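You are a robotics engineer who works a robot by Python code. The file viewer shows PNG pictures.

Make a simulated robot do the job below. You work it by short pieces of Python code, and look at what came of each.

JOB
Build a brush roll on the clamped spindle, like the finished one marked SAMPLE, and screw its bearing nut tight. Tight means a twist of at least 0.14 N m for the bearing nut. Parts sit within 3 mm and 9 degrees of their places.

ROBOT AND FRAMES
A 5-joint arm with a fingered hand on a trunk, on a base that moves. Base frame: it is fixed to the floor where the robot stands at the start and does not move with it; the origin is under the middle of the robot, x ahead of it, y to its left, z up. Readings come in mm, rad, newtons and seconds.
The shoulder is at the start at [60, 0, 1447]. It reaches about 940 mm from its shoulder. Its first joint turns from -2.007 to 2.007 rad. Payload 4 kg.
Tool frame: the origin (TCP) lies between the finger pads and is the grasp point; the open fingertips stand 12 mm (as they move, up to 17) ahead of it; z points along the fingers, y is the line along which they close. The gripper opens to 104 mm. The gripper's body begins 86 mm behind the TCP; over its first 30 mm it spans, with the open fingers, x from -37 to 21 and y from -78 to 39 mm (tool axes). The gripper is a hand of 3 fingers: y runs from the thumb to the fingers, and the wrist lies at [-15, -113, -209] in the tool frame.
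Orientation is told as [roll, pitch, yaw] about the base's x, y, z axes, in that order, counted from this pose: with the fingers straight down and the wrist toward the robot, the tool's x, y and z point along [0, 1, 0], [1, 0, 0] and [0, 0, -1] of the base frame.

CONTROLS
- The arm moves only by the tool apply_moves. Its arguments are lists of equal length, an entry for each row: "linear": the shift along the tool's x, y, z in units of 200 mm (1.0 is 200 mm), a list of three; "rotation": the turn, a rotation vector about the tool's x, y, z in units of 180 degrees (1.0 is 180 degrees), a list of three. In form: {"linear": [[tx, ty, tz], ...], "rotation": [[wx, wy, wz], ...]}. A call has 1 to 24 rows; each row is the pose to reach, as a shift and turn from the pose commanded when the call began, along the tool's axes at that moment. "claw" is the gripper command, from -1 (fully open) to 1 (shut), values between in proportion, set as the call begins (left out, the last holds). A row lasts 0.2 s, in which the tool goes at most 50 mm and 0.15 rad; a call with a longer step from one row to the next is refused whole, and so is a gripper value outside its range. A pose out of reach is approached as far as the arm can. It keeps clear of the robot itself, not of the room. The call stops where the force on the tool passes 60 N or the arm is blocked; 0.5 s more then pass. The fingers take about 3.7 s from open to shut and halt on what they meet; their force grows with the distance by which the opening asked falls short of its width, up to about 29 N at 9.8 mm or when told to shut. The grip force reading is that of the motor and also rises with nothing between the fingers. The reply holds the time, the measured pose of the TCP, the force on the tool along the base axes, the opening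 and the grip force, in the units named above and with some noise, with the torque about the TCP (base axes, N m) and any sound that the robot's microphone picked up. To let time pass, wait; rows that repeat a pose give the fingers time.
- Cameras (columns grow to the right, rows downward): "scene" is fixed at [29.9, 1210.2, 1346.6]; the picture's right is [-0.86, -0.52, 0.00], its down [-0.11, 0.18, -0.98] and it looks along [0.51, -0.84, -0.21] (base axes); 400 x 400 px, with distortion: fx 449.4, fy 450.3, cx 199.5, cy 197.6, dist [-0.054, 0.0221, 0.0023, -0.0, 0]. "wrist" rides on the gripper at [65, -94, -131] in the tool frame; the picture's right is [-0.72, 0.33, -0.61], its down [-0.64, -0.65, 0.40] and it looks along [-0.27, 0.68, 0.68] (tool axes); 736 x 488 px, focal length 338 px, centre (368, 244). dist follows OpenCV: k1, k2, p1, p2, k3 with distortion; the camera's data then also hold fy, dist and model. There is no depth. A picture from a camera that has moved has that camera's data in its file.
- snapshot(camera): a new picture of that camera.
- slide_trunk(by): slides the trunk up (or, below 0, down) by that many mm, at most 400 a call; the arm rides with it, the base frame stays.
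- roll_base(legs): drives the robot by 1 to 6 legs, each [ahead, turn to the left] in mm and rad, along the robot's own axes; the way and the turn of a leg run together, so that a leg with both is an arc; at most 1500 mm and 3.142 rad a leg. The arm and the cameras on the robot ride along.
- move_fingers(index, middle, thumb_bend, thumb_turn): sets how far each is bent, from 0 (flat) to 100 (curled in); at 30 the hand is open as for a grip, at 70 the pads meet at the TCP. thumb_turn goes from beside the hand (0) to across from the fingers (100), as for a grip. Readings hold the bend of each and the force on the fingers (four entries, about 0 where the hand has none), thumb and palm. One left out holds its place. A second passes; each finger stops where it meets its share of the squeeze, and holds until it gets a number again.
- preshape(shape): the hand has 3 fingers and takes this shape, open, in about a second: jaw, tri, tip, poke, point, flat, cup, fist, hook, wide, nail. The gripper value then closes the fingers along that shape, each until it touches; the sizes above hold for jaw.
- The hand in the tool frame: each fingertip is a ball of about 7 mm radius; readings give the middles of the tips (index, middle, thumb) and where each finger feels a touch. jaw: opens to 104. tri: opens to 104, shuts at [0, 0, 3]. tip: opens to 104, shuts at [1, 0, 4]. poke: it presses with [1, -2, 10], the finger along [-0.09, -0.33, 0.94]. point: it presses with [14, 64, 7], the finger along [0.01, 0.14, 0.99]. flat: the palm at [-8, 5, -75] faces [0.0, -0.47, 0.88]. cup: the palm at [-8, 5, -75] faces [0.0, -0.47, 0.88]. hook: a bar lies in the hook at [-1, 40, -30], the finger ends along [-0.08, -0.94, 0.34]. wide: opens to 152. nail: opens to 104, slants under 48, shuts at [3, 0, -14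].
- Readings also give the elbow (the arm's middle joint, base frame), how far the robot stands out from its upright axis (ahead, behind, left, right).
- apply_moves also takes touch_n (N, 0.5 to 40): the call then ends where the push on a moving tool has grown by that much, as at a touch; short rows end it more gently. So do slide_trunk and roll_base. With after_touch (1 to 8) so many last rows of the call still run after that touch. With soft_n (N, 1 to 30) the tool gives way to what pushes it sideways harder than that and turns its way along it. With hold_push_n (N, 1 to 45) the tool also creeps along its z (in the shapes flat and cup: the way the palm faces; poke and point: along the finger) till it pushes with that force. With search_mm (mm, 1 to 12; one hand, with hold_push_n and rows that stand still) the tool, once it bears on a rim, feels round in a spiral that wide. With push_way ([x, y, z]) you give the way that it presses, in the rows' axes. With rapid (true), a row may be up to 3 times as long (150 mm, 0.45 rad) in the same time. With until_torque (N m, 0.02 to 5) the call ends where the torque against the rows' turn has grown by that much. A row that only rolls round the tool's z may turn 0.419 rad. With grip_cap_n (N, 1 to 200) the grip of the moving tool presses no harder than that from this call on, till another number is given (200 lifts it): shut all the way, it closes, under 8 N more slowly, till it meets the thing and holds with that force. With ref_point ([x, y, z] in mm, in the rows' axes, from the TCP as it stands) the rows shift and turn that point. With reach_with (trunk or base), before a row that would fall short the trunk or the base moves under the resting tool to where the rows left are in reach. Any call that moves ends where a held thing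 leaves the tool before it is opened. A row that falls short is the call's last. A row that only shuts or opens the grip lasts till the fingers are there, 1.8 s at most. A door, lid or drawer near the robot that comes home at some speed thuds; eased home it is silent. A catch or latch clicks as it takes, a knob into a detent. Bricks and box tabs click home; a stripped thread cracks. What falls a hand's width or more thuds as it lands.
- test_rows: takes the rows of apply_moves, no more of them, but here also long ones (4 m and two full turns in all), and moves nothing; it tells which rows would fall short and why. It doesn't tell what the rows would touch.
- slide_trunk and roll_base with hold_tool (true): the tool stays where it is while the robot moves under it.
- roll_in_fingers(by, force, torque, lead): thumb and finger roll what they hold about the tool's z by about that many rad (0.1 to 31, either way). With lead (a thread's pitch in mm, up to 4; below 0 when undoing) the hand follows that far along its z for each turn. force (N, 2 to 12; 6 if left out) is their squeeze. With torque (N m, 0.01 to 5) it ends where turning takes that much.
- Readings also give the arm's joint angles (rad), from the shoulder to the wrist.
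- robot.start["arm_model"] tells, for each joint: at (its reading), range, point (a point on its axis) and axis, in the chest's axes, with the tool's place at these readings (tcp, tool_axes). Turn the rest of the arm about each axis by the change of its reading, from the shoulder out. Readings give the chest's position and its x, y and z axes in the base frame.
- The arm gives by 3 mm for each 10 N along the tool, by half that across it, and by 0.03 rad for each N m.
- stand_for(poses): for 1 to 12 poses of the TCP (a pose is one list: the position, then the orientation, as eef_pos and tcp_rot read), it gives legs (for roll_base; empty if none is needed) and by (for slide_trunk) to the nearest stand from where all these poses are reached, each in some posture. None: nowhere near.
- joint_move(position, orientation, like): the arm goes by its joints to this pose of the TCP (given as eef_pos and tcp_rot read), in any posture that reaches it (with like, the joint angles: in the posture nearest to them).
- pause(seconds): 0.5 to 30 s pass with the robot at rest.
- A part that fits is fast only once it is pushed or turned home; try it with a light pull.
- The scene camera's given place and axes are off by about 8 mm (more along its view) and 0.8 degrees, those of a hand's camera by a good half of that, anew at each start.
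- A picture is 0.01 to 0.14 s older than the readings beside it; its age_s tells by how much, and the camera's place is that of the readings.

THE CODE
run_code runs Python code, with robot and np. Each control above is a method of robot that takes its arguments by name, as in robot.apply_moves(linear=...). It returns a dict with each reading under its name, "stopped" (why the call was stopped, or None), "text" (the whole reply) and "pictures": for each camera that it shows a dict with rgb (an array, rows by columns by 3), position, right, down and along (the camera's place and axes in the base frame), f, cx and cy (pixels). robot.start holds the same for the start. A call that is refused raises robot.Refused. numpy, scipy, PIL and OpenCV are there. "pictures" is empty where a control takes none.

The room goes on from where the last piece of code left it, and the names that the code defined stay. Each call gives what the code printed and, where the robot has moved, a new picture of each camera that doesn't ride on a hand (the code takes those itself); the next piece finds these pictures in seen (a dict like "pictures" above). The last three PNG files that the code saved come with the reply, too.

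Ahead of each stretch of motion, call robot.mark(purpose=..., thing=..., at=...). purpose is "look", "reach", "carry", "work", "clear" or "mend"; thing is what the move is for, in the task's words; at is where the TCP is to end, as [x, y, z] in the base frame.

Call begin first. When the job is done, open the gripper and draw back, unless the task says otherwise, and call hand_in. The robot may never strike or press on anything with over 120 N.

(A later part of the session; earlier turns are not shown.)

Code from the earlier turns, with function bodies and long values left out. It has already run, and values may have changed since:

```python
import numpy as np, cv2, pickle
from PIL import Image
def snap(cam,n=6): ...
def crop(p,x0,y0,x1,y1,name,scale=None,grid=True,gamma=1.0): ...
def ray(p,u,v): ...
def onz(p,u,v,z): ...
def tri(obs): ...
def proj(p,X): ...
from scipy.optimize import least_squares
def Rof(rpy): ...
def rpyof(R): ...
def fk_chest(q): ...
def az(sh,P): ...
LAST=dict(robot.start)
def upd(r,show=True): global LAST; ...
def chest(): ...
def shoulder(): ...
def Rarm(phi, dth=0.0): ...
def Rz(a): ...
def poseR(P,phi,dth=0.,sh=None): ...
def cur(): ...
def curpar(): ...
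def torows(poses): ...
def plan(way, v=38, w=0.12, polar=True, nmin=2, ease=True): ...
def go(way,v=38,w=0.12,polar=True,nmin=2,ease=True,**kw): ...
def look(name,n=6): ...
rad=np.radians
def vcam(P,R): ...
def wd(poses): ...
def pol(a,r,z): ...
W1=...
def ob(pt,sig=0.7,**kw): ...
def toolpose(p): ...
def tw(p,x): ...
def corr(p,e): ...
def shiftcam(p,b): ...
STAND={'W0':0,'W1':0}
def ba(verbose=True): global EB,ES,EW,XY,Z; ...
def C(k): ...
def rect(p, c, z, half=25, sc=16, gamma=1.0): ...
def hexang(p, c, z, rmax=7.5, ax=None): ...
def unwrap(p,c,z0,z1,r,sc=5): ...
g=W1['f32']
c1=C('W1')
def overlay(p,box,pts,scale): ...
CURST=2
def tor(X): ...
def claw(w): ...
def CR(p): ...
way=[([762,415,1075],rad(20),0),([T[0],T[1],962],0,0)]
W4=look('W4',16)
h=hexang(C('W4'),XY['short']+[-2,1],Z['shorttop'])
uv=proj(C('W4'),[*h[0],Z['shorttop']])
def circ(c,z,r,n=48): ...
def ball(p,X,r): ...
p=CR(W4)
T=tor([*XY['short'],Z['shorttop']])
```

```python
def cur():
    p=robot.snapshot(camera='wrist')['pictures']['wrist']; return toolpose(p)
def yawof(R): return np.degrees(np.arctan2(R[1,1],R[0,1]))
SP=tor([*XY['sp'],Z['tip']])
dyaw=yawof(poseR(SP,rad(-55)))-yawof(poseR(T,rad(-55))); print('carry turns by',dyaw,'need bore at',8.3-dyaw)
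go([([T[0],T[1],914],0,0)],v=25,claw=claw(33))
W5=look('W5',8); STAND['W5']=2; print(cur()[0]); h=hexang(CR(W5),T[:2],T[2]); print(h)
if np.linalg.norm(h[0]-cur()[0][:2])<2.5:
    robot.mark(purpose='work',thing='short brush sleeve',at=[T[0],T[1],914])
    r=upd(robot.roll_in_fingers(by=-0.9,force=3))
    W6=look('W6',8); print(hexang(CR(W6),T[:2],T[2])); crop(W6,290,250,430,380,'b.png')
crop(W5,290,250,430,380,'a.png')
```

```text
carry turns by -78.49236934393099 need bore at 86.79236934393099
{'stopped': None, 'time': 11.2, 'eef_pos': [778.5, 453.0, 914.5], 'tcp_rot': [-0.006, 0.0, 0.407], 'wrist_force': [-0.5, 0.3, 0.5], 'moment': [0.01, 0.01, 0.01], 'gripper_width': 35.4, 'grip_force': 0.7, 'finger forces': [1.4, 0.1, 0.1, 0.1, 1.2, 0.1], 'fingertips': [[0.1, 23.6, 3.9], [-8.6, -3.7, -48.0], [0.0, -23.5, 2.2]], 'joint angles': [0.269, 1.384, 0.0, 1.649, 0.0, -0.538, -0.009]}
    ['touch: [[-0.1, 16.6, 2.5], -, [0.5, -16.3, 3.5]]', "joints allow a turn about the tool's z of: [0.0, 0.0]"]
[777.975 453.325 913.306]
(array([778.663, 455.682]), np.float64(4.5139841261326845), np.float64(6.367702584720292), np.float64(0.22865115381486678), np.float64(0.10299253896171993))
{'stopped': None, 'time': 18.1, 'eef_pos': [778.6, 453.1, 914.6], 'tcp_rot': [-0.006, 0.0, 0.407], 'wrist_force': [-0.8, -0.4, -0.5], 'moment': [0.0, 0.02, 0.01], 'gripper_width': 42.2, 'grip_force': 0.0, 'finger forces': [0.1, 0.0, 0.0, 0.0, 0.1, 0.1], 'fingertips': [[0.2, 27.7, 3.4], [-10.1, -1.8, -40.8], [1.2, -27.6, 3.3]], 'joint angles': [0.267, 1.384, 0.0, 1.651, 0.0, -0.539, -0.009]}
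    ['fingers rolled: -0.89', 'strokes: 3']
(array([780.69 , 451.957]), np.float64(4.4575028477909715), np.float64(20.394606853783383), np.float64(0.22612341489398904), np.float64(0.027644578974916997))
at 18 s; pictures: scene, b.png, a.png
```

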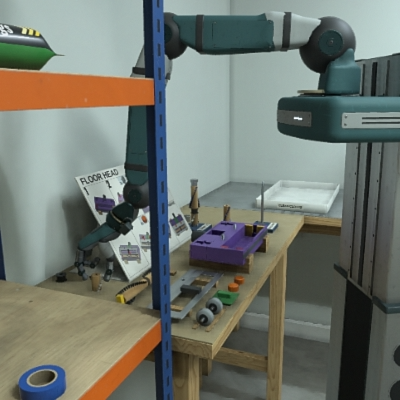

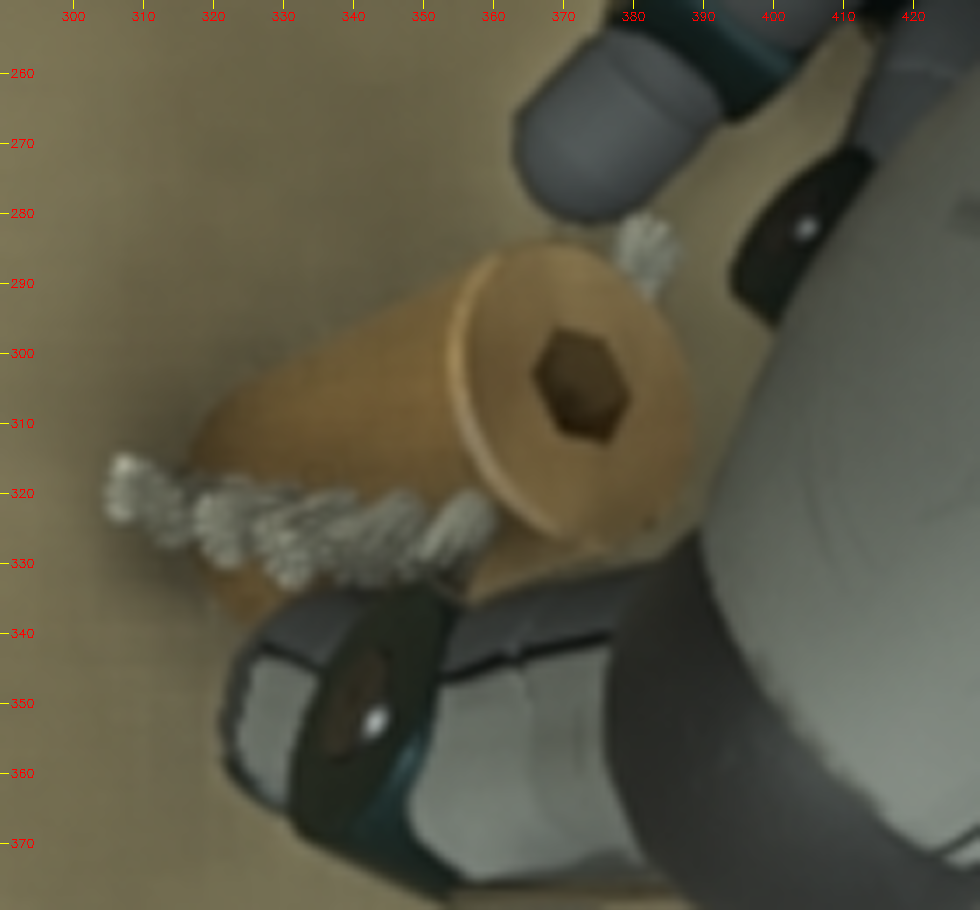

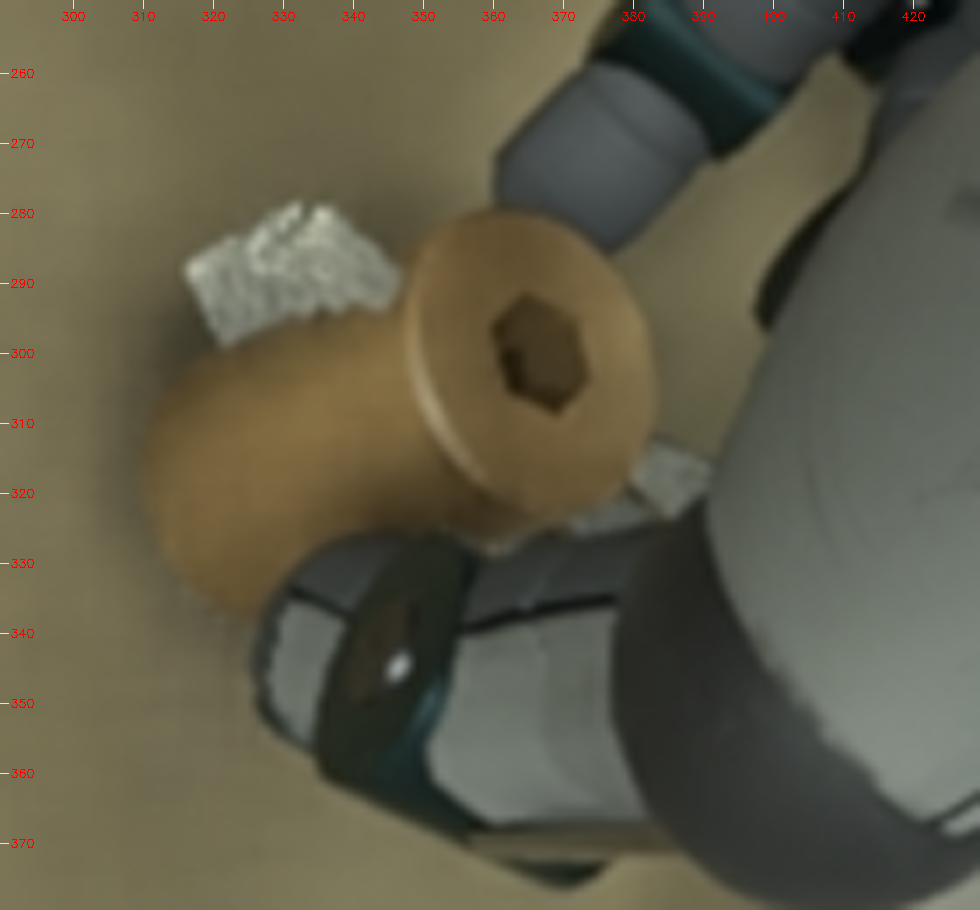

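```python
r=upd(robot.roll_in_fingers(by=-0.1,force=3))
W7=look('W7',8); h=hexang(CR(W7),[780,452],T[2]); print(h); crop(W7,290,250,430,380,'b.png'); print(cur()[0])
```

```text
{'stopped': None, 'time': 23.1, 'eef_pos': [778.6, 453.1, 914.6], 'tcp_rot': [-0.006, 0.0, 0.407], 'wrist_force': [-0.2, -0.3, 0.0], 'moment': [0.02, 0.02, 0.0], 'gripper_width': 38.8, 'grip_force': 0.2, 'finger forces': [0.1, 0.1, 0.0, 0.0, 0.1, 0.0], 'fingertips': [[0.4, 26.9, 4.0], [-7.1, -3.4, -44.8], [-0.6, -28.5, 2.8]], 'joint angles': [0.267, 1.384, 0.0, 1.651, 0.0, -0.539, -0.009]}
    ['mean force: [-0.01, -0.05, 0.41]', 'fingers rolled: -0.087', 'strokes: 1']
(array([780.721, 450.356]), np.float64(4.423692894964424), np.float64(28.59587321066765), np.float64(0.19896979644030116), np.float64(0.026297892239644946))
[777.994 453.532 913.421]
at 23 s; pictures: scene, b.png
```

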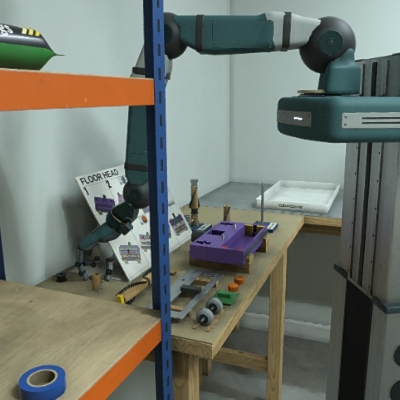

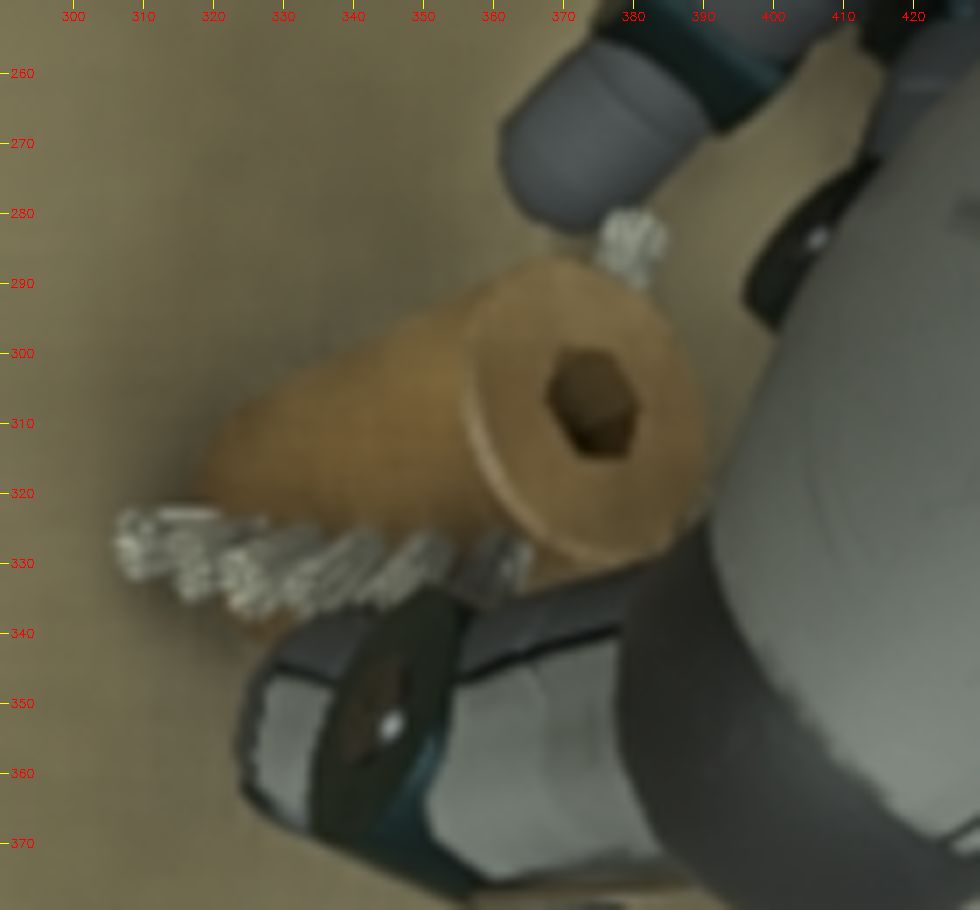

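```python
robot.mark(purpose='reach',thing='short brush sleeve',at=[780.7,450.3,912.5])
go([([780.7,450.3,912.5],0,0)],nmin=1,claw=claw(41)); print(cur()[0])
def grip(c,cap=None,n=1):
    kw={} if cap is None else dict(grip_cap_n=cap)
    return upd(robot.apply_moves(linear=[[0,0,0]]*n,rotation=[[0,0,0]]*n,claw=c,**kw))
if np.linalg.norm(cur()[0][:2]-[780.7,450.3])<1.8:
    grip(1,14)
W8=look('W8',8); h=hexang(CR(W8),[780,451],T[2]); print(h); crop(W8,290,250,430,380,'b.png'); print(cur()[0])
```

```text
{'stopped': None, 'time': 23.6, 'eef_pos': [781.7, 451.1, 914.6], 'tcp_rot': [0.0, 0.002, 0.395], 'wrist_force': [0.6, -0.3, -0.4], 'moment': [0.01, 0.01, 0.0], 'gripper_width': 40.2, 'grip_force': 0.0, 'finger forces': [0.0, 0.0, 0.0, 0.0, 0.0, 0.1], 'fingertips': [[-0.1, 26.7, 3.6], [-8.1, -3.5, -47.0], [0.6, -27.3, 3.0]], 'joint angles': [0.276, 1.386, 0.0, 1.644, 0.0, -0.534, -0.003]}
    ["joints allow a turn about the tool's z of: [0.0, 0.0]"]
[781.813 451.444 914.489]
{'stopped': None, 'time': 24.9, 'eef_pos': [781.5, 451.0, 914.5], 'tcp_rot': [0.0, 0.002, 0.395], 'wrist_force': [0.3, 0.3, 0.1], 'moment': [0.0, 0.0, -0.02], 'gripper_width': 29.7, 'grip_force': 13.8, 'finger forces': [12.6, 0.1, 0.0, 0.1, 12.6, 0.0], 'fingertips': [[-0.6, 22.4, 2.8], [-9.3, -4.4, -52.7], [0.8, -22.1, 3.4]], 'joint angles': [0.276, 1.386, 0.0, 1.644, 0.0, -0.534, -0.003]}
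    ['mean force: [-0.11, 0.1, -0.03]', 'touch: [[-0.1, 17.5, 2.5], -, [-1.2, -16.1, 2.9]]', "joints allow a turn about the tool's z of: [0.0, 0.0]"]
(array([779.714, 451.265]), np.float64(6.023296961809349), np.float64(30.042635780016923), np.float64(0.2310876869600871), np.float64(0.1513939312429612))
[781.712 451.39  914.398]
at 25 s; pictures: scene, b.png
```

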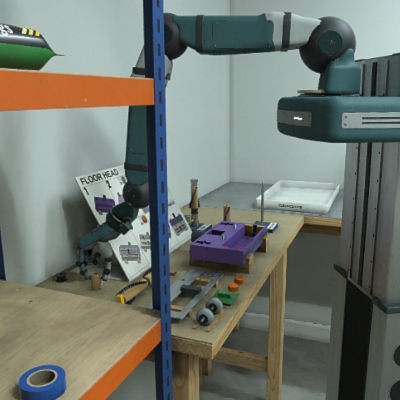

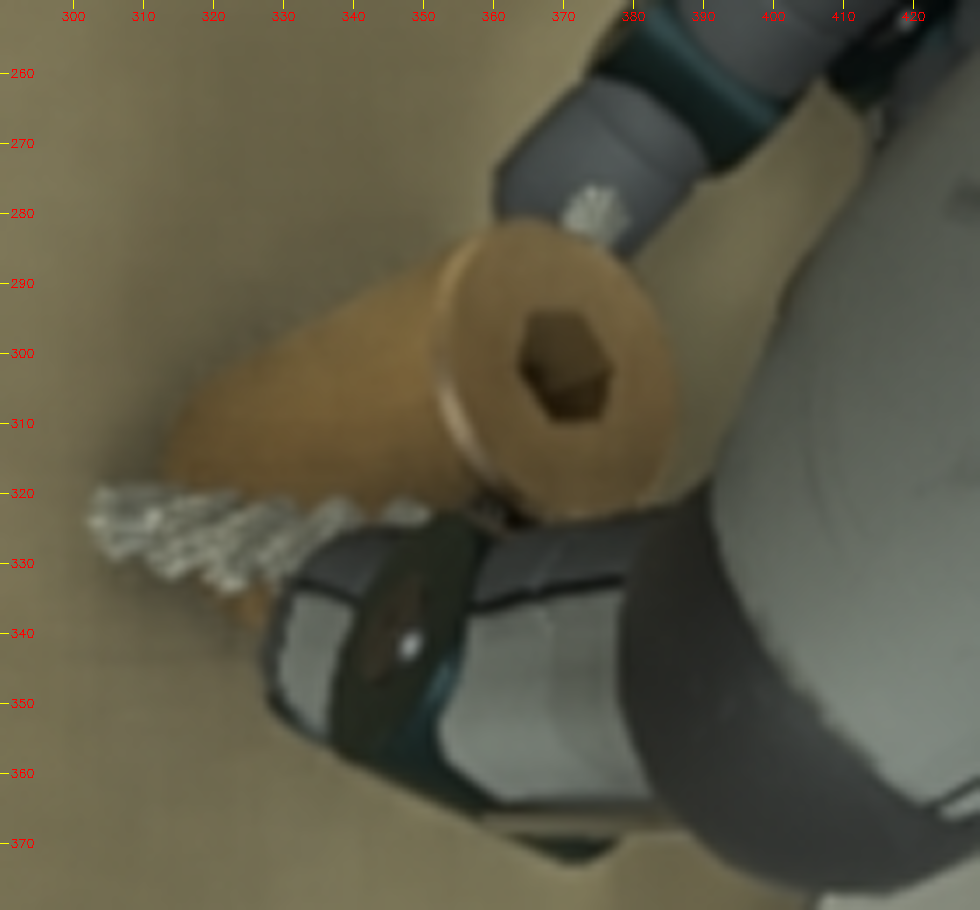

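```python
h=hexang(CR(W8),onz(CR(W8),370.3,301.7,T[2])[:2],T[2]); print(h)
P8,R8=toolpose(W8); HT=R8.T@(np.array([*h[0],T[2]])-P8); print('top in tool',HT,'bore vs tool y',h[2]-yawof(R8))
SP=tor([*XY['sp'],Z['tip']]); print(SP)
way=[([779,451,960],0,0),(pol(23,485,1045),0,0),(pol(5,455,1100),0,0),(pol(-30,510,1120),0,0),([SP[0],SP[1],1110],0,0)]
ps_=plan(way,v=45,w=0.13); print(len(ps_),wd(ps_)); t=robot.test_rows(**torows(ps_[:24]))['text']; print(t)
print(np.round([p[0] for p in ps_]))
```

```text
(array([784.844, 451.505]), np.float64(4.488999626846904), np.float64(30.976240996122367), np.float64(0.2137481880322072), np.float64(0.018810664960423336))
top in tool [-1.1    2.938 -4.812] bore vs tool y 8.391478647017092
[ 636.128 -236.114 1049.515]
21 [517, 495, 459, 421, 396, 382, 372, 367, 368, 372, 379, 387, 397, 406, 416, 427, 438, 451, 465, 476, 482]
every row is in reach
fingertips at the last pose, as now bent (base frame): [[647.0, -256.0, 1108.0], [625.0, -239.0, 1164.0], [622.0, -219.0, 1108.0]]
[[ 781.  452.  932.]
 [ 778.  451.  966.]
 [ 763.  440. 1006.]
 [ 744.  424. 1041.]
 [ 741.  392. 1068.]
 [ 744.  351. 1083.]
 [ 747.  309. 1094.]
 [ 750.  266. 1101.]
 [ 754.  223. 1106.]
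 [ 757.  180. 1110.]
 [ 759.  137. 1114.]
 [ 758.   94. 1117.]
 [ 754.   51. 1119.]
 [ 746.    8. 1120.]
 [ 735.  -34. 1120.]
 [ 720.  -75. 1120.]
 [ 704. -115. 1118.]
 [ 685. -154. 1117.]
 [ 664. -192. 1114.]
 [ 646. -222. 1111.]
 [ 636. -236. 1110.]]
at 25 s; pictures: scene
```

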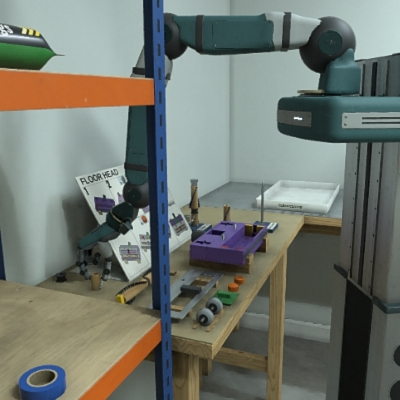

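```python
robot.mark(purpose='carry',thing='short brush sleeve',at=[SP[0],SP[1],1110])
go(way,v=45,w=0.13)
W9=look('W9',16); STAND['W9']=2; crop(W9,0,0,736,488,'a.png',scale=2); crop(W9,200,265,400,400,'b.png')
S9=snap('scene',10); crop(S9,230,120,310,235,'c.png')
print(cur()[0],proj(CR(W9),SP),proj(CR(W9),[SP[0],SP[1],Z['collar']]))
```

```text
{'stopped': None, 'time': 30.0, 'eef_pos': [634.3, -238.3, 1110.9], 'tcp_rot': [-0.001, -0.001, -0.974], 'wrist_force': [0.2, 0.5, -0.6], 'moment': [0.01, -0.01, 0.01], 'gripper_width': 29.3, 'grip_force': 14.4, 'finger forces': [12.7, 0.1, 0.1, 0.0, 12.8, 0.0], 'fingertips': [[-0.6, 22.4, 2.8], [-9.0, -2.2, -58.6], [-1.7, -21.3, 3.1]], 'joint angles': [1.642, 0.895, 0.0, 1.826, 0.0, -0.227, -0.002]}
    ['touch: [[-0.1, 18.1, 2.5], -, [-1.4, -15.9, 3.5]]', "joints allow a turn about the tool's z of: [0.0, 0.0]"]
[ 634.499 -238.078 1111.733] [301.515 332.244] [227.312 367.054]
at 30 s; pictures: scene, a.png, b.png, c.png
```

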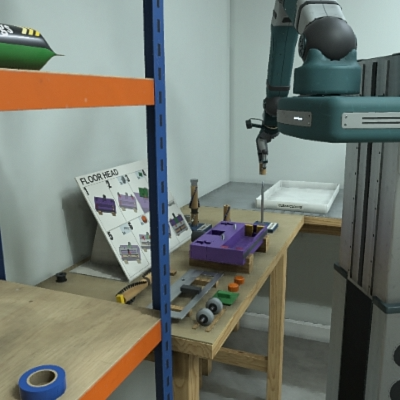

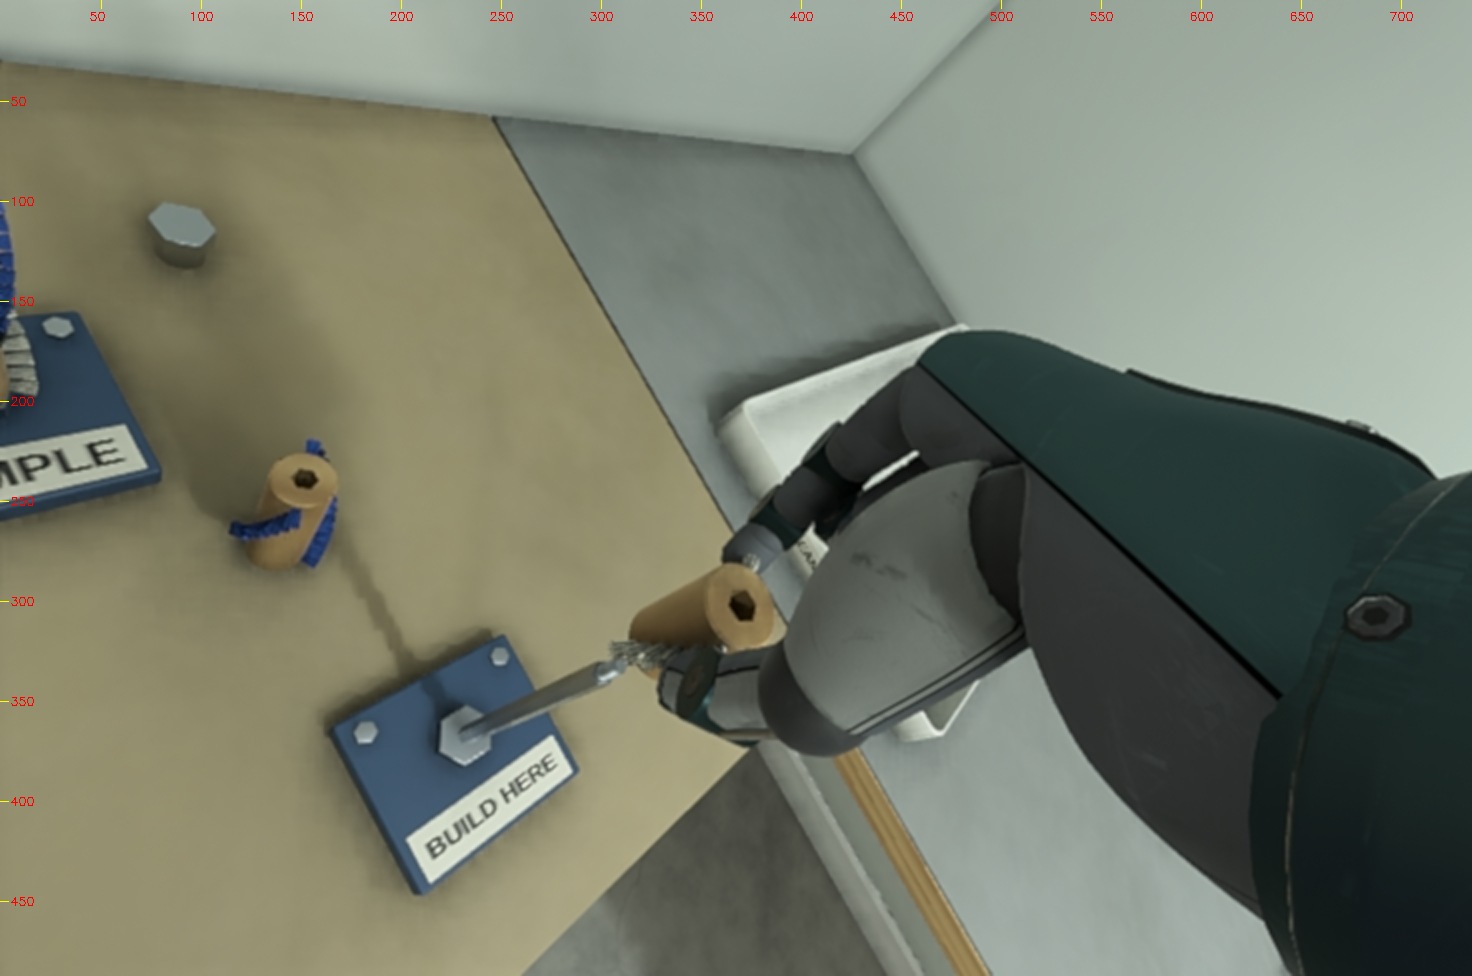

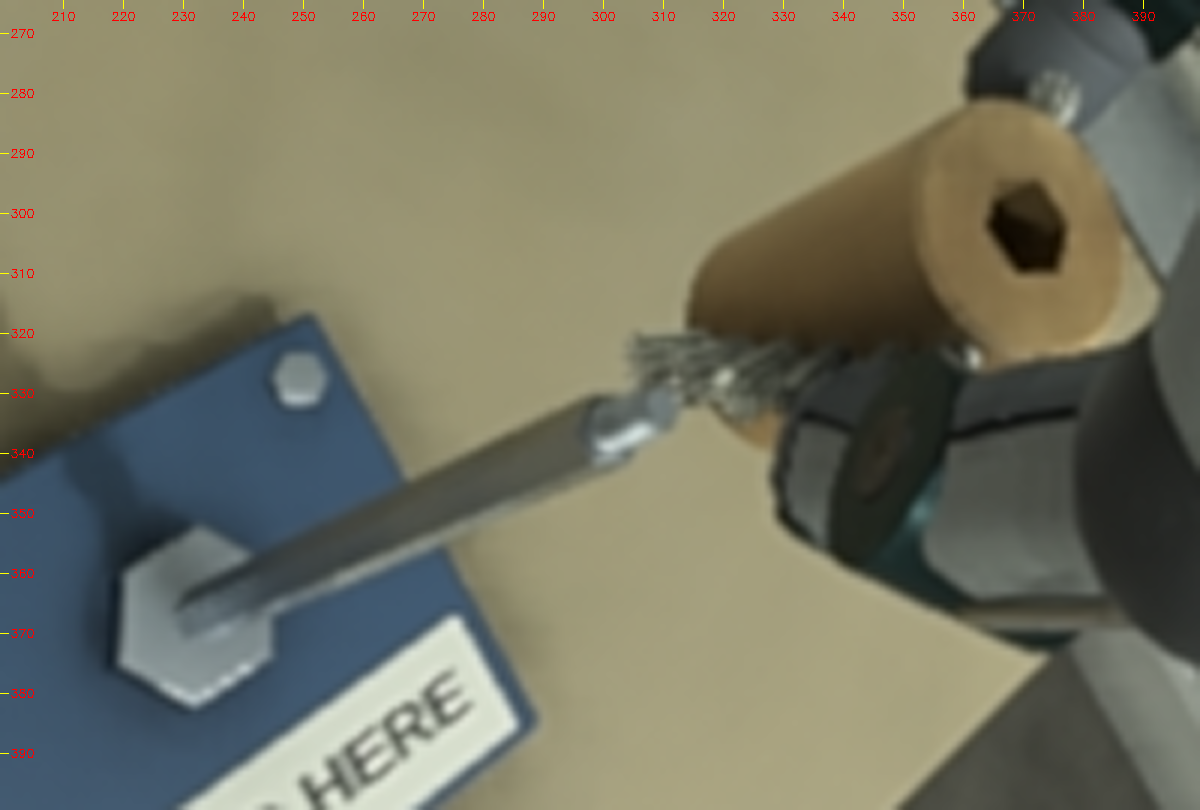

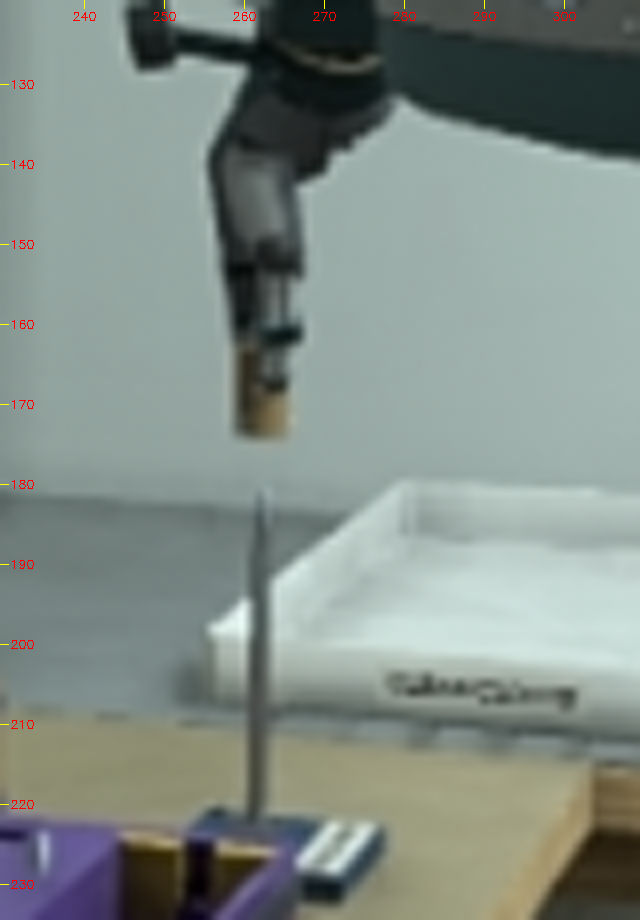

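```python
crop(W9,280,315,330,355,'a.png'); crop(W9,60,90,185,295,'b.png'); crop(W9,155,305,300,455,'c.png')
```

```text
at 30 s; pictures: a.png, b.png, c.png
```

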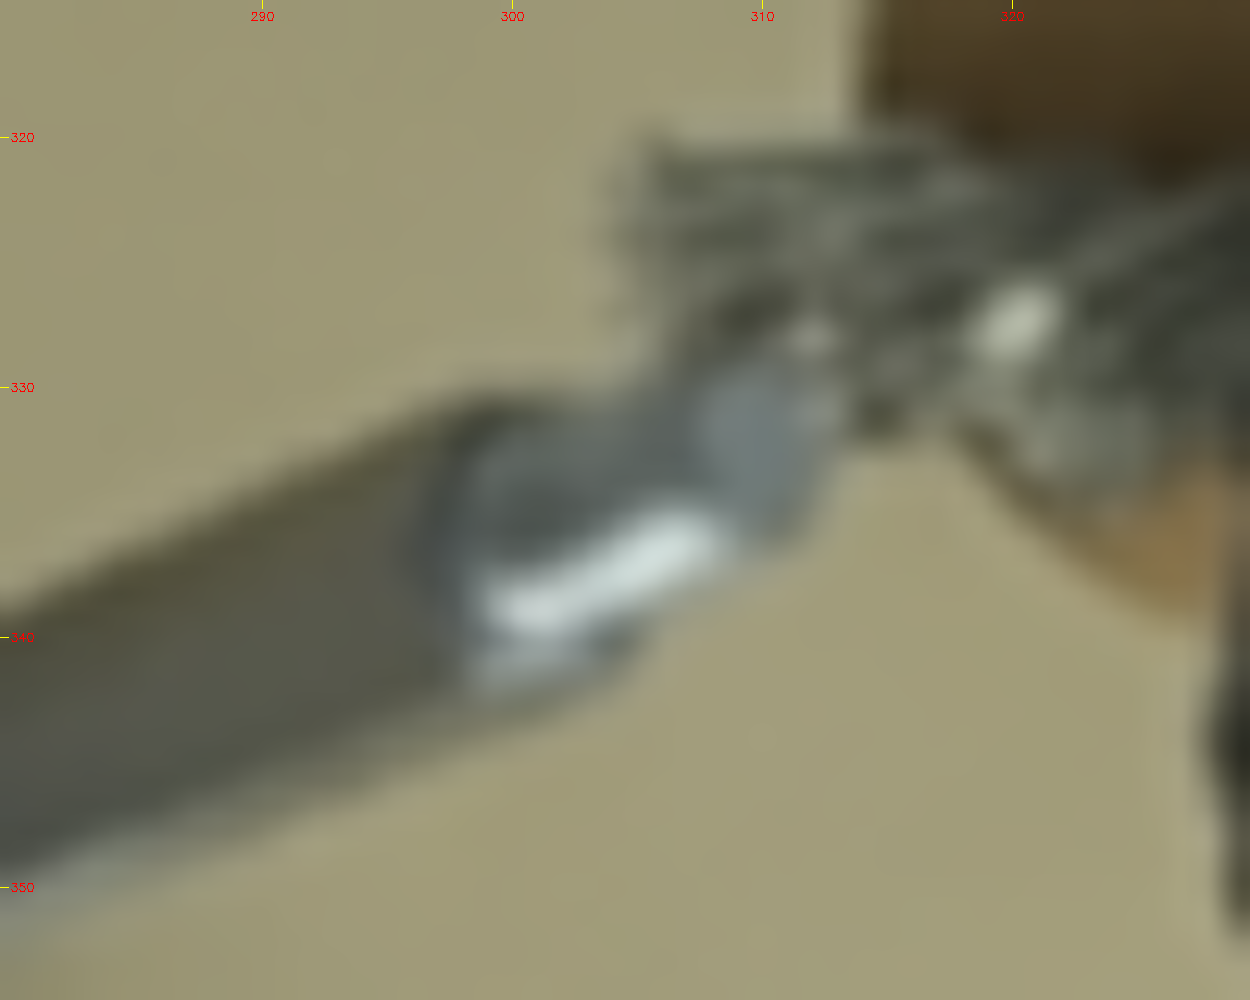

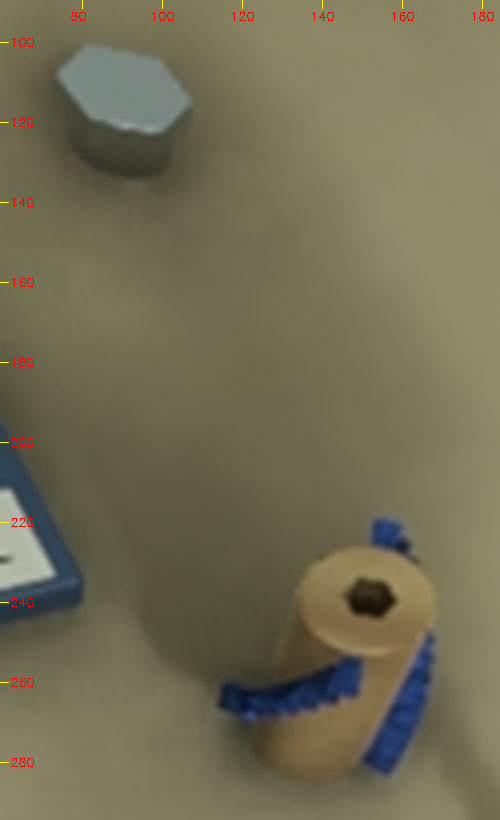

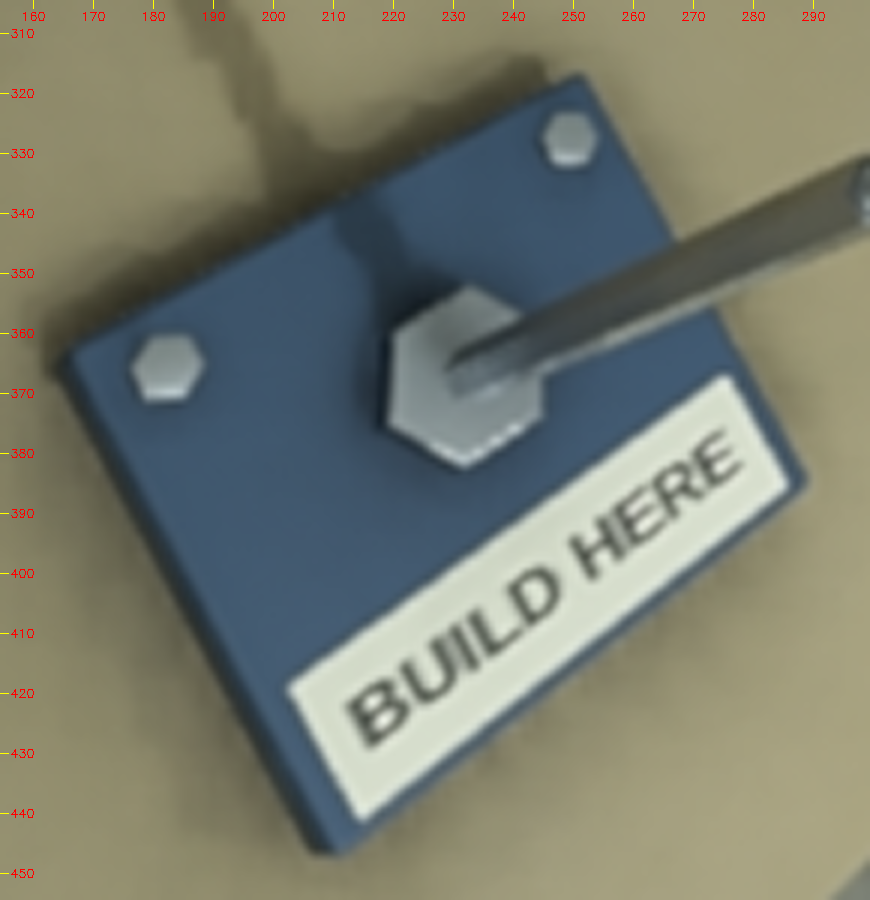

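```python
ob('sp/tip',W9=(309.6,332.3),sig=0.4); ob('sp/shoulder',W9=(301,336.5),sig=0.6); ob('sp/collar',W9=(232,367.2),sig=0.4)
ob('pl1/plate',W9=(211,447.3)); ob('pl2/plate',W9=(289.5,384.3)); ob('pl3/plate',W9=(166,363)); ob('pl4/plate',W9=(251.3,316.3)); ob('pl1/table',W9=(206.5,446.5),sig=1)
ob('long/longtop',W9=(152.3,238.8),sig=0.4); ob('nut/nuttop',W9=(90.7,111.5),sig=0.5); ob('sl2/plate',W9=(80.3,234),sig=1); ob('sl2/table',W9=(80,240),sig=1); ob('sl4/plate',W9=(38.5,156),sig=1); ob('tb/table',W9=(246,58),sig=1)
ba()
from scipy.ndimage import map_coordinates, gaussian_filter
def edgefit(p,model,x0,sig,its=5,span=3.,prior=None):
    # model(x)-> list of polylines (3D); edges searched along the picture normals
    img=np.stack([gaussian_filter(p['f32'][...,c],0.4) for c in range(3)],-1); x=np.array(x0,float); x00=x.copy() if prior is None else np.array(prior,float)
    for it in range(its):
        L=[proj(p,l) for l in model(x)]; uv=np.vstack(L); tg=np.vstack([np.gradient(l,axis=0) for l in L]); nr=np.c_[-tg[:,1],tg[:,0]]; nr/=np.linalg.norm(nr,axis=1)[:,None]
        sp_=span if it<2 else 1.8; s=np.linspace(-sp_,sp_,41); Q=uv[:,None]+s[None,:,None]*nr[:,None]
        I=np.stack([map_coordinates(img[...,c],[Q[...,1],Q[...,0]],order=3) for c in range(3)],-1); G=np.linalg.norm(np.gradient(I,s,axis=1),axis=2)
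        j=G.argmax(1); gm=G.max(1); ok=(j>0)&(j<40)&(gm>4); E=Q[np.arange(len(j)),j]; wt=ok*np.minimum(1,gm/15)
        f=lambda x:np.r_[wt*((np.vstack([proj(p,l) for l in model(x)])-E)*nr).sum(1)/0.5,(x-x00)/sig]
        sol=least_squares(f,x,loss='cauchy',f_scale=1.5); x=sol.x
    return x,np.sqrt(np.diag(np.linalg.inv(sol.jac.T@sol.jac))),ok.mean(),np.median(np.abs(sol.fun[:len(ok)][ok]))*0.5
def cylmodel(p,L,toparcs,botarcs,sides):
    # x: top centre (3), tilt x,y (offset of the bottom, mm), radius ; arcs in degrees from the direction to the camera
    def m(x):
        t=x[:3]; b=t+np.array([x[3],x[4],-np.sqrt(L*L-x[3]**2-x[4]**2)]); a=(t-b)/L; d=p['position']-t; e1=d-(d@a)*a; D=np.linalg.norm(e1); e1/=D; e2=np.cross(a,e1); r=x[5]
        def pt(c,ang): ang=rad(np.atleast_1d(ang)); return c+r*(np.outer(np.cos(ang),e1)+np.outer(np.sin(ang),e2))
        out=[pt(t-0.25*a,np.arange(u,v+1,6)) for u,v in toparcs]+[pt(b+0.25*a,np.arange(u,v+1,6)) for u,v in botarcs]
        for sg,f0,f1 in sides: out.append(np.vstack([pt(t+(b-t)*f,sg*np.degrees(np.arccos(r/D))) for f in np.linspace(f0,f1,16)]))
        return out
    return m
p=CR(W9); P9,R9=toolpose(W9); t0=P9+R9@HT
m=cylmodel(p,40,[(110,270)],[(-80,-25),(25,45)],[(-1,0.08,0.92)])
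x,sd,okf,md=edgefit(p,m,[*t0,0,0,12],[2,2,0.7,2,2,0.3]); print(x,sd,okf,md)
SP=tor([*XY['sp'],Z['tip']]); print('SP',SP,'direct',onz(p,309.6,332.3,Z['tip']),'bottom',x[:2]+x[3:5],'TCP',P9)
print(hexang(p,x[:2],x[2])); print('long',hexang(p,tor([*XY['long'],0])[:2],Z['longtop']))
d=XY['pl3']-XY['pl1']+XY['pl4']-XY['pl2']; e=XY['pl1']-XY['pl2']+XY['pl3']-XY['pl4']; print('plate yaw',np.degrees(np.arctan2(d[1],d[0])),np.degrees(np.arctan2(e[1],e[0]))-90)
Image.fromarray(overlay(p,(290,270,400,350),[(l,(255,0,0)) for l in m(x)],11)).save('a.png')
Image.fromarray(np.hstack([rect(p,SP,Z['shoulder'],15,20,0.8),rect(p,SP,Z['collar'],15,20)])).save('b.png')
```

```text
EW [ 0.481 -0.175 -9.821 -2.839 -2.774 -0.168] +- [0.55  0.678 0.966 1.752 1.444 1.006]
ES [-0.004  5.807 -2.59  -5.001  7.687 10.725]
EB [[2.1028251287341706, -1.6611176896678945, 1.2899860277236326], [0.05785837327357363, 0.6736508182937386, 1.0466311129874946]] cost 38.74551350019056
  off ('W0', 'sam/samtop') [-1.46   0.435]
  off ('W3', 'short/shorttop') [-1.026 -0.2  ]
{'hd1': ([505.5, 195.4], 1.3), 'hd2': ([653.4, 216.7], 2.0), 'hd3': ([692.3, -38.6], 1.8), 'hd4': ([542.0, -61.1], 1.4), 'long': ([754.1, -193.9], 1.4), 'nut': ([926.1, -194.4], 2.1), 'or1': ([493.4, 238.6], 1.2), 'or2': ([486.5, 285.9], 1.2), 'pl1': ([579.0, -202.8], 1.1), 'pl2': ([592.5, -290.5], 1.2), 'pl3': ([661.6, -190.6], 1.3), 'pl4': ([675.3, -278.0], 1.4), 'pul': ([901.7, 458.1], 2.1), 'sam': ([838.2, -108.3], 2.0), 'sg1': ([738.7, 380.5], 1.8), 'sg2': ([798.6, -37.5], 2.4), 'sg3': ([885.0, 400.3], 3.3), 'sg4': ([936.3, -12.5], 20.9), 'short': ([779.7, 456.2], 1.5), 'sl0': ([784.4, -71.7], 2.2), 'sl2': ([796.1, -159.2], 1.5), 'sl3': ([864.3, -59.8], 2.5), 'sl4': ([877.6, -146.7], 1.8), 'sp': ([633.9, -239.3], 1.2), 'st1': ([596.7, 133.3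], 1.7), 'st2': ([612.2, 25.3], 1.8), 'tb': ([1073.6, -427.0], 3.1), 'tbl': ([924.4, 601.7], 2.1), 'tc': ([560.0, -494.8], 3.7)}
{'collar': (899.6, 1.4), 'hd': (947.6, 1.2), 'longtop': (957.9, 1.6), 'nuttop': (897.8, 2.0), 'or': (890.5, 1.3), 'plate': (890.8, 1.2), 'pultop': (896.5, 1.6), 'samnutb': (1039.8, 1.5), 'sampb': (941.4, 1.9), 'sampt': (959.2, 1.9), 'samtop': (1060.7, 1.2), 'sgb': (880.8, 1.6), 'sgt': (1143.7, 1.6), 'shorttop': (918.2, 1.2), 'shoulder': (1037.5, 1.1), 'stud': (962.9, 1.2), 'table': (878.3, 1.2), 'tip': (1049.9, 1.0)}
[ 634.828 -240.38  1116.455   -0.322    0.028   11.687] [0.13  0.722 0.666 0.175 0.577 0.129] 0.9649122807017544 0.17176633465913949
SP [ 633.402 -240.326 1049.858] direct [ 633.425 -240.506 1049.858] bottom [ 634.505 -240.352] TCP [ 634.499 -238.078 1111.733]
(array([ 634.269, -240.414]), np.float64(4.168752826367314), np.float64(14.279277041329413), np.float64(0.1450848819015086), np.float64(0.13579156384804084))
long (array([ 753.347, -195.005]), np.float64(4.209169489758175), np.float64(8.54066443805165), np.float64(0.2401372866897402), np.float64(0.0571835626712795))
plate yaw 8.479597669356169 8.817504889946278
at 30 s; pictures: a.png, b.png
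```

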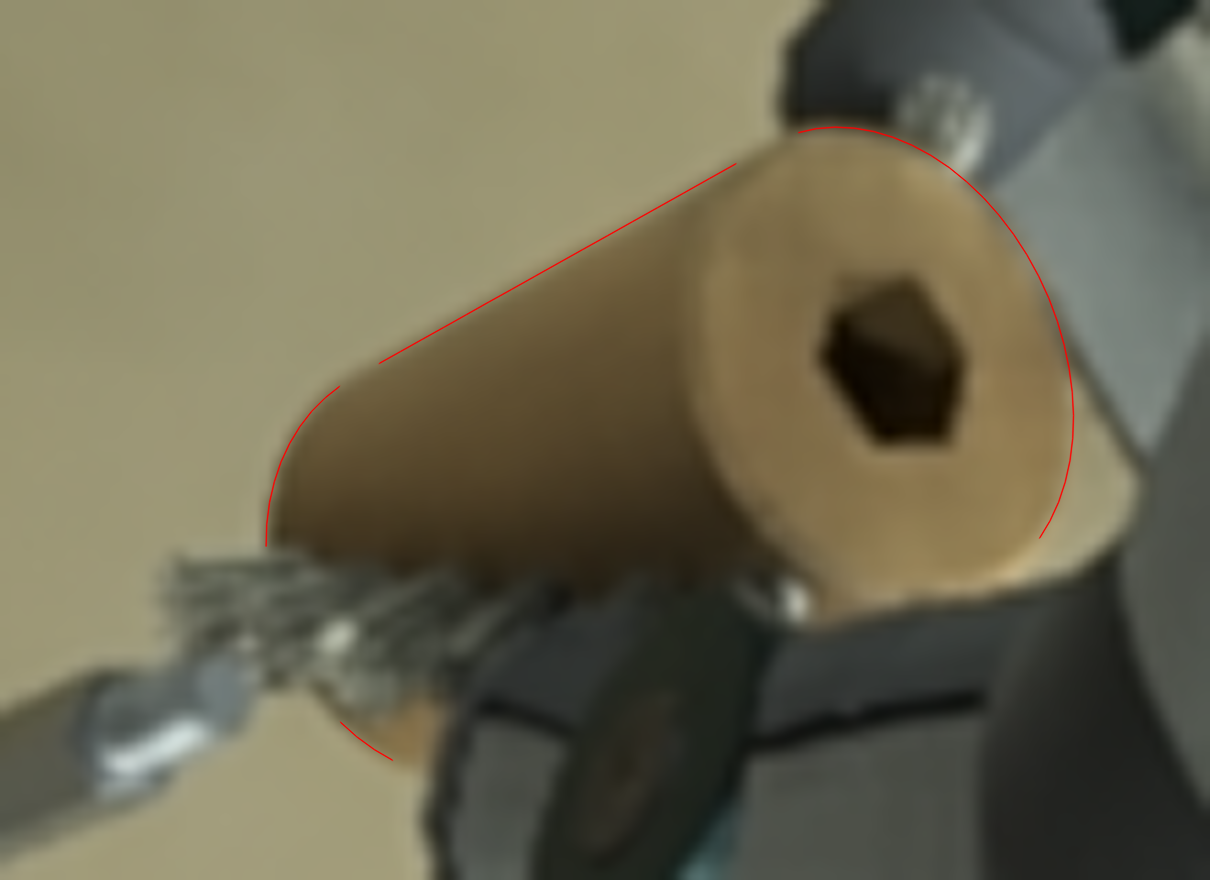

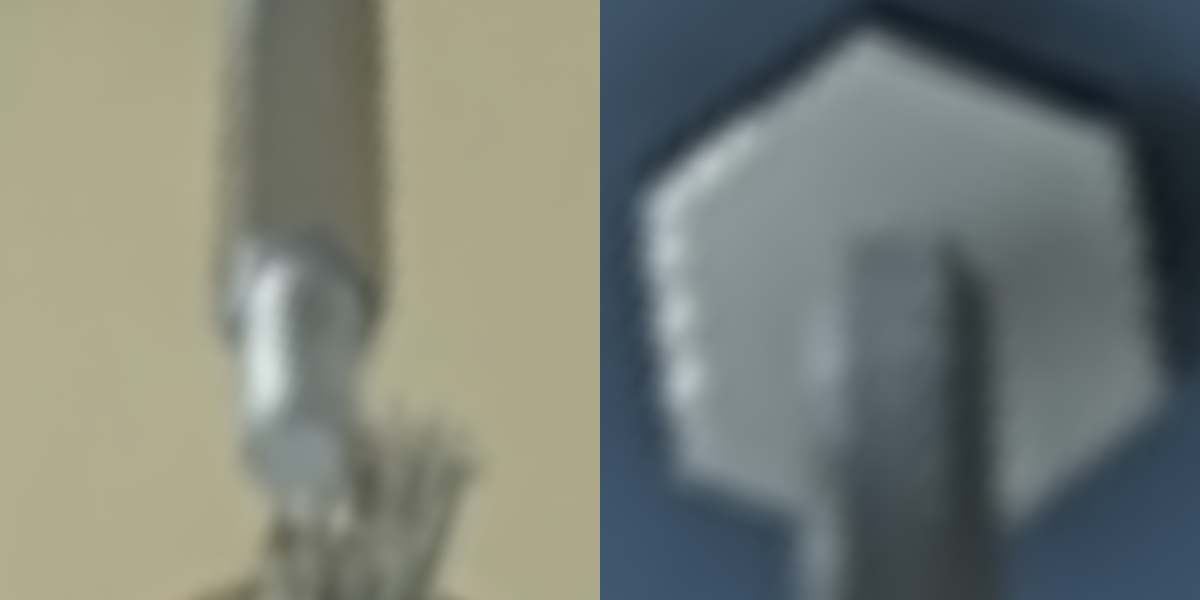

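```python
HB=R9.T@(np.array([x[0]+x[3],x[1]+x[4],x[2]-40])-P9); HT=R9.T@(x[:3]-P9); print(HB,HT)
def tcp_for(pt_tool,target,phi=0,dth=0):
    P=np.array(target,float)
    for i in range(3): P=np.array(target,float)-poseR(P,phi,dth)@pt_tool
    return P
SPc=np.array([633.4,-240.4])
Pn=tcp_for(HB,[*SPc,1054]); robot.mark(purpose='carry',thing='short brush sleeve',at=[*SPc,930])
go([(Pn,0,0)],v=15)
W10=look('W10',12); STAND['W10']=2; p=CR(W10); P,R=toolpose(W10); print('bottom',P+R@HB)
def shaftmodel(p,z0,z1):
    def m(x):
        d=p['position'][:2]-x[:2]; d/=np.linalg.norm(d); n=np.array([-d[1],d[0]]); zz=np.linspace(z0,z1,25)
        out=[np.c_[np.tile(x[:2]+sg*x[2]*n,(25,1)),zz] for sg in(1,-1)]
        V=[np.array([x[0]+x[3]*np.cos(rad(38.5+60*k)),x[1]+x[3]*np.sin(rad(38.5+60*k)),Z['collar']]) for k in range(7)]
        for k in range(6):
            l=np.linspace(V[k],V[k+1],12)[2:-2]; l=l[~((np.abs((l[:,:2]-x[:2])@n)<6.5)&((l[:,:2]-x[:2])@d<0))]
            if len(l)==8: out.append(l)
        return out
    return m
Image.fromarray(overlay(p,(210,270,400,390),[(circ(P+R@HB,(P+R@HB)[2],11.8),(255,0,0)),(circ(P+R@HT,(P+R@HT)[2],11.8),(255,0,0))]+[(l,(0,255,0)) for l in shaftmodel(p,910,1037)(np.array([*SPc,4.3,14.]))],7)).save('a.png')
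```

```text
[-1.271  1.835 35.28 ] [-1.027  2.093 -4.72 ]
{'stopped': None, 'time': 31.5, 'eef_pos': [633.8, -237.7, 1087.3], 'tcp_rot': [-0.001, -0.001, -0.974], 'wrist_force': [0.0, 0.3, 0.3], 'moment': [-0.08, -0.01, -0.01], 'gripper_width': 29.3, 'grip_force': 13.6, 'finger forces': [12.8, 0.0, 0.0, 0.0, 12.6, 0.0], 'fingertips': [[-0.6, 22.4, 2.8], [-9.0, -2.2, -58.6], [-1.7, -21.3, 3.1]], 'joint angles': [1.644, 0.953, 0.0, 1.805, 0.0, -0.262, -0.003]}
    ['touch: [[0.1, 17.9, 3.6], -, [-1.2, -15.8, 3.4]]', "joints allow a turn about the tool's z of: [0.0, 0.0]"]
bottom [ 632.996 -239.779 1053.148]
at 32 s; pictures: scene, a.png
```

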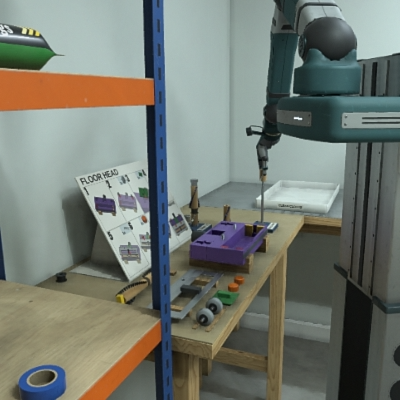

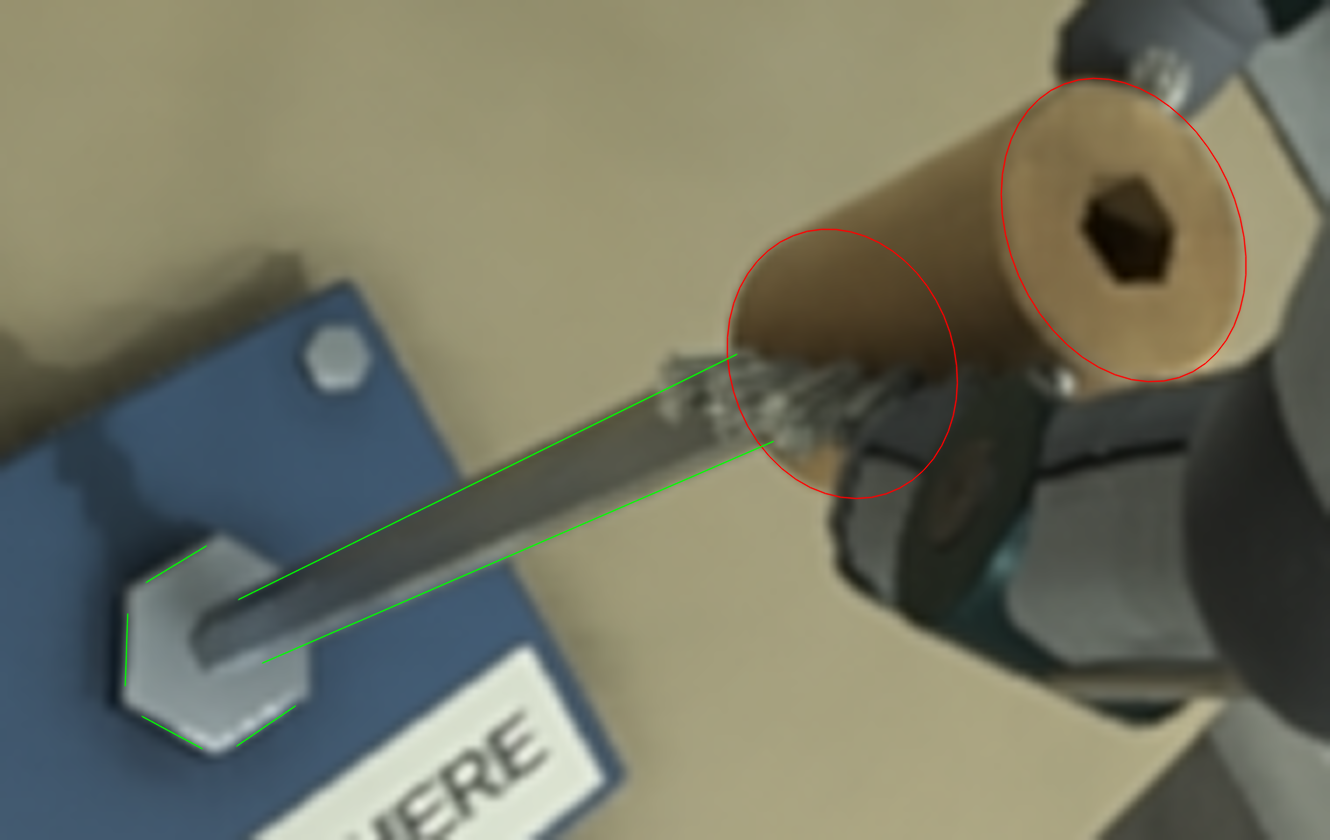

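```python
def rel(d,n=1,first=None,**kw):
    # straight move by d (base axes) in n rows; 'first' is a sideways shift done in the first row
    P,R=cur(); f=np.zeros(3) if first is None else np.array(first,float)
    return upd(robot.apply_moves(linear=[(R.T@(f+np.array(d,float)*(i+1)/n)/200).tolist() for i in range(n)],rotation=[[0,0,0]]*n,**kw))
r=rel([0,0,-32],n=12,first=[0.6,-0.5,0],touch_n=4)
P,R=cur(); print('bottom',P+R@HB)
W11=look('W11',8); crop(W11,210,260,410,390,'a.png')
```

```text
{'stopped': None, 'time': 34.2, 'eef_pos': [634.7, -239.2, 1055.8], 'tcp_rot': [-0.001, -0.001, -0.974], 'wrist_force': [-1.3, -0.3, 0.1], 'moment': [0.0, 0.0, 0.0], 'gripper_width': 29.3, 'grip_force': 14.2, 'finger forces': [12.4, 0.0, 0.0, 0.1, 12.8, 0.0], 'fingertips': [[-0.6, 22.4, 2.8], [-9.0, -2.2, -58.6], [-1.7, -21.3, 3.1]], 'joint angles': [1.644, 1.038, 0.0, 1.756, 0.0, -0.298, -0.003]}
    ['touch: [[-0.1, 17.5, 3.1], -, [-1.3, -15.3, 3.7]]', "joints allow a turn about the tool's z of: [0.0, 0.0]"]
bottom [ 633.835 -239.363 1020.587]
at 34 s; pictures: scene, a.png
```

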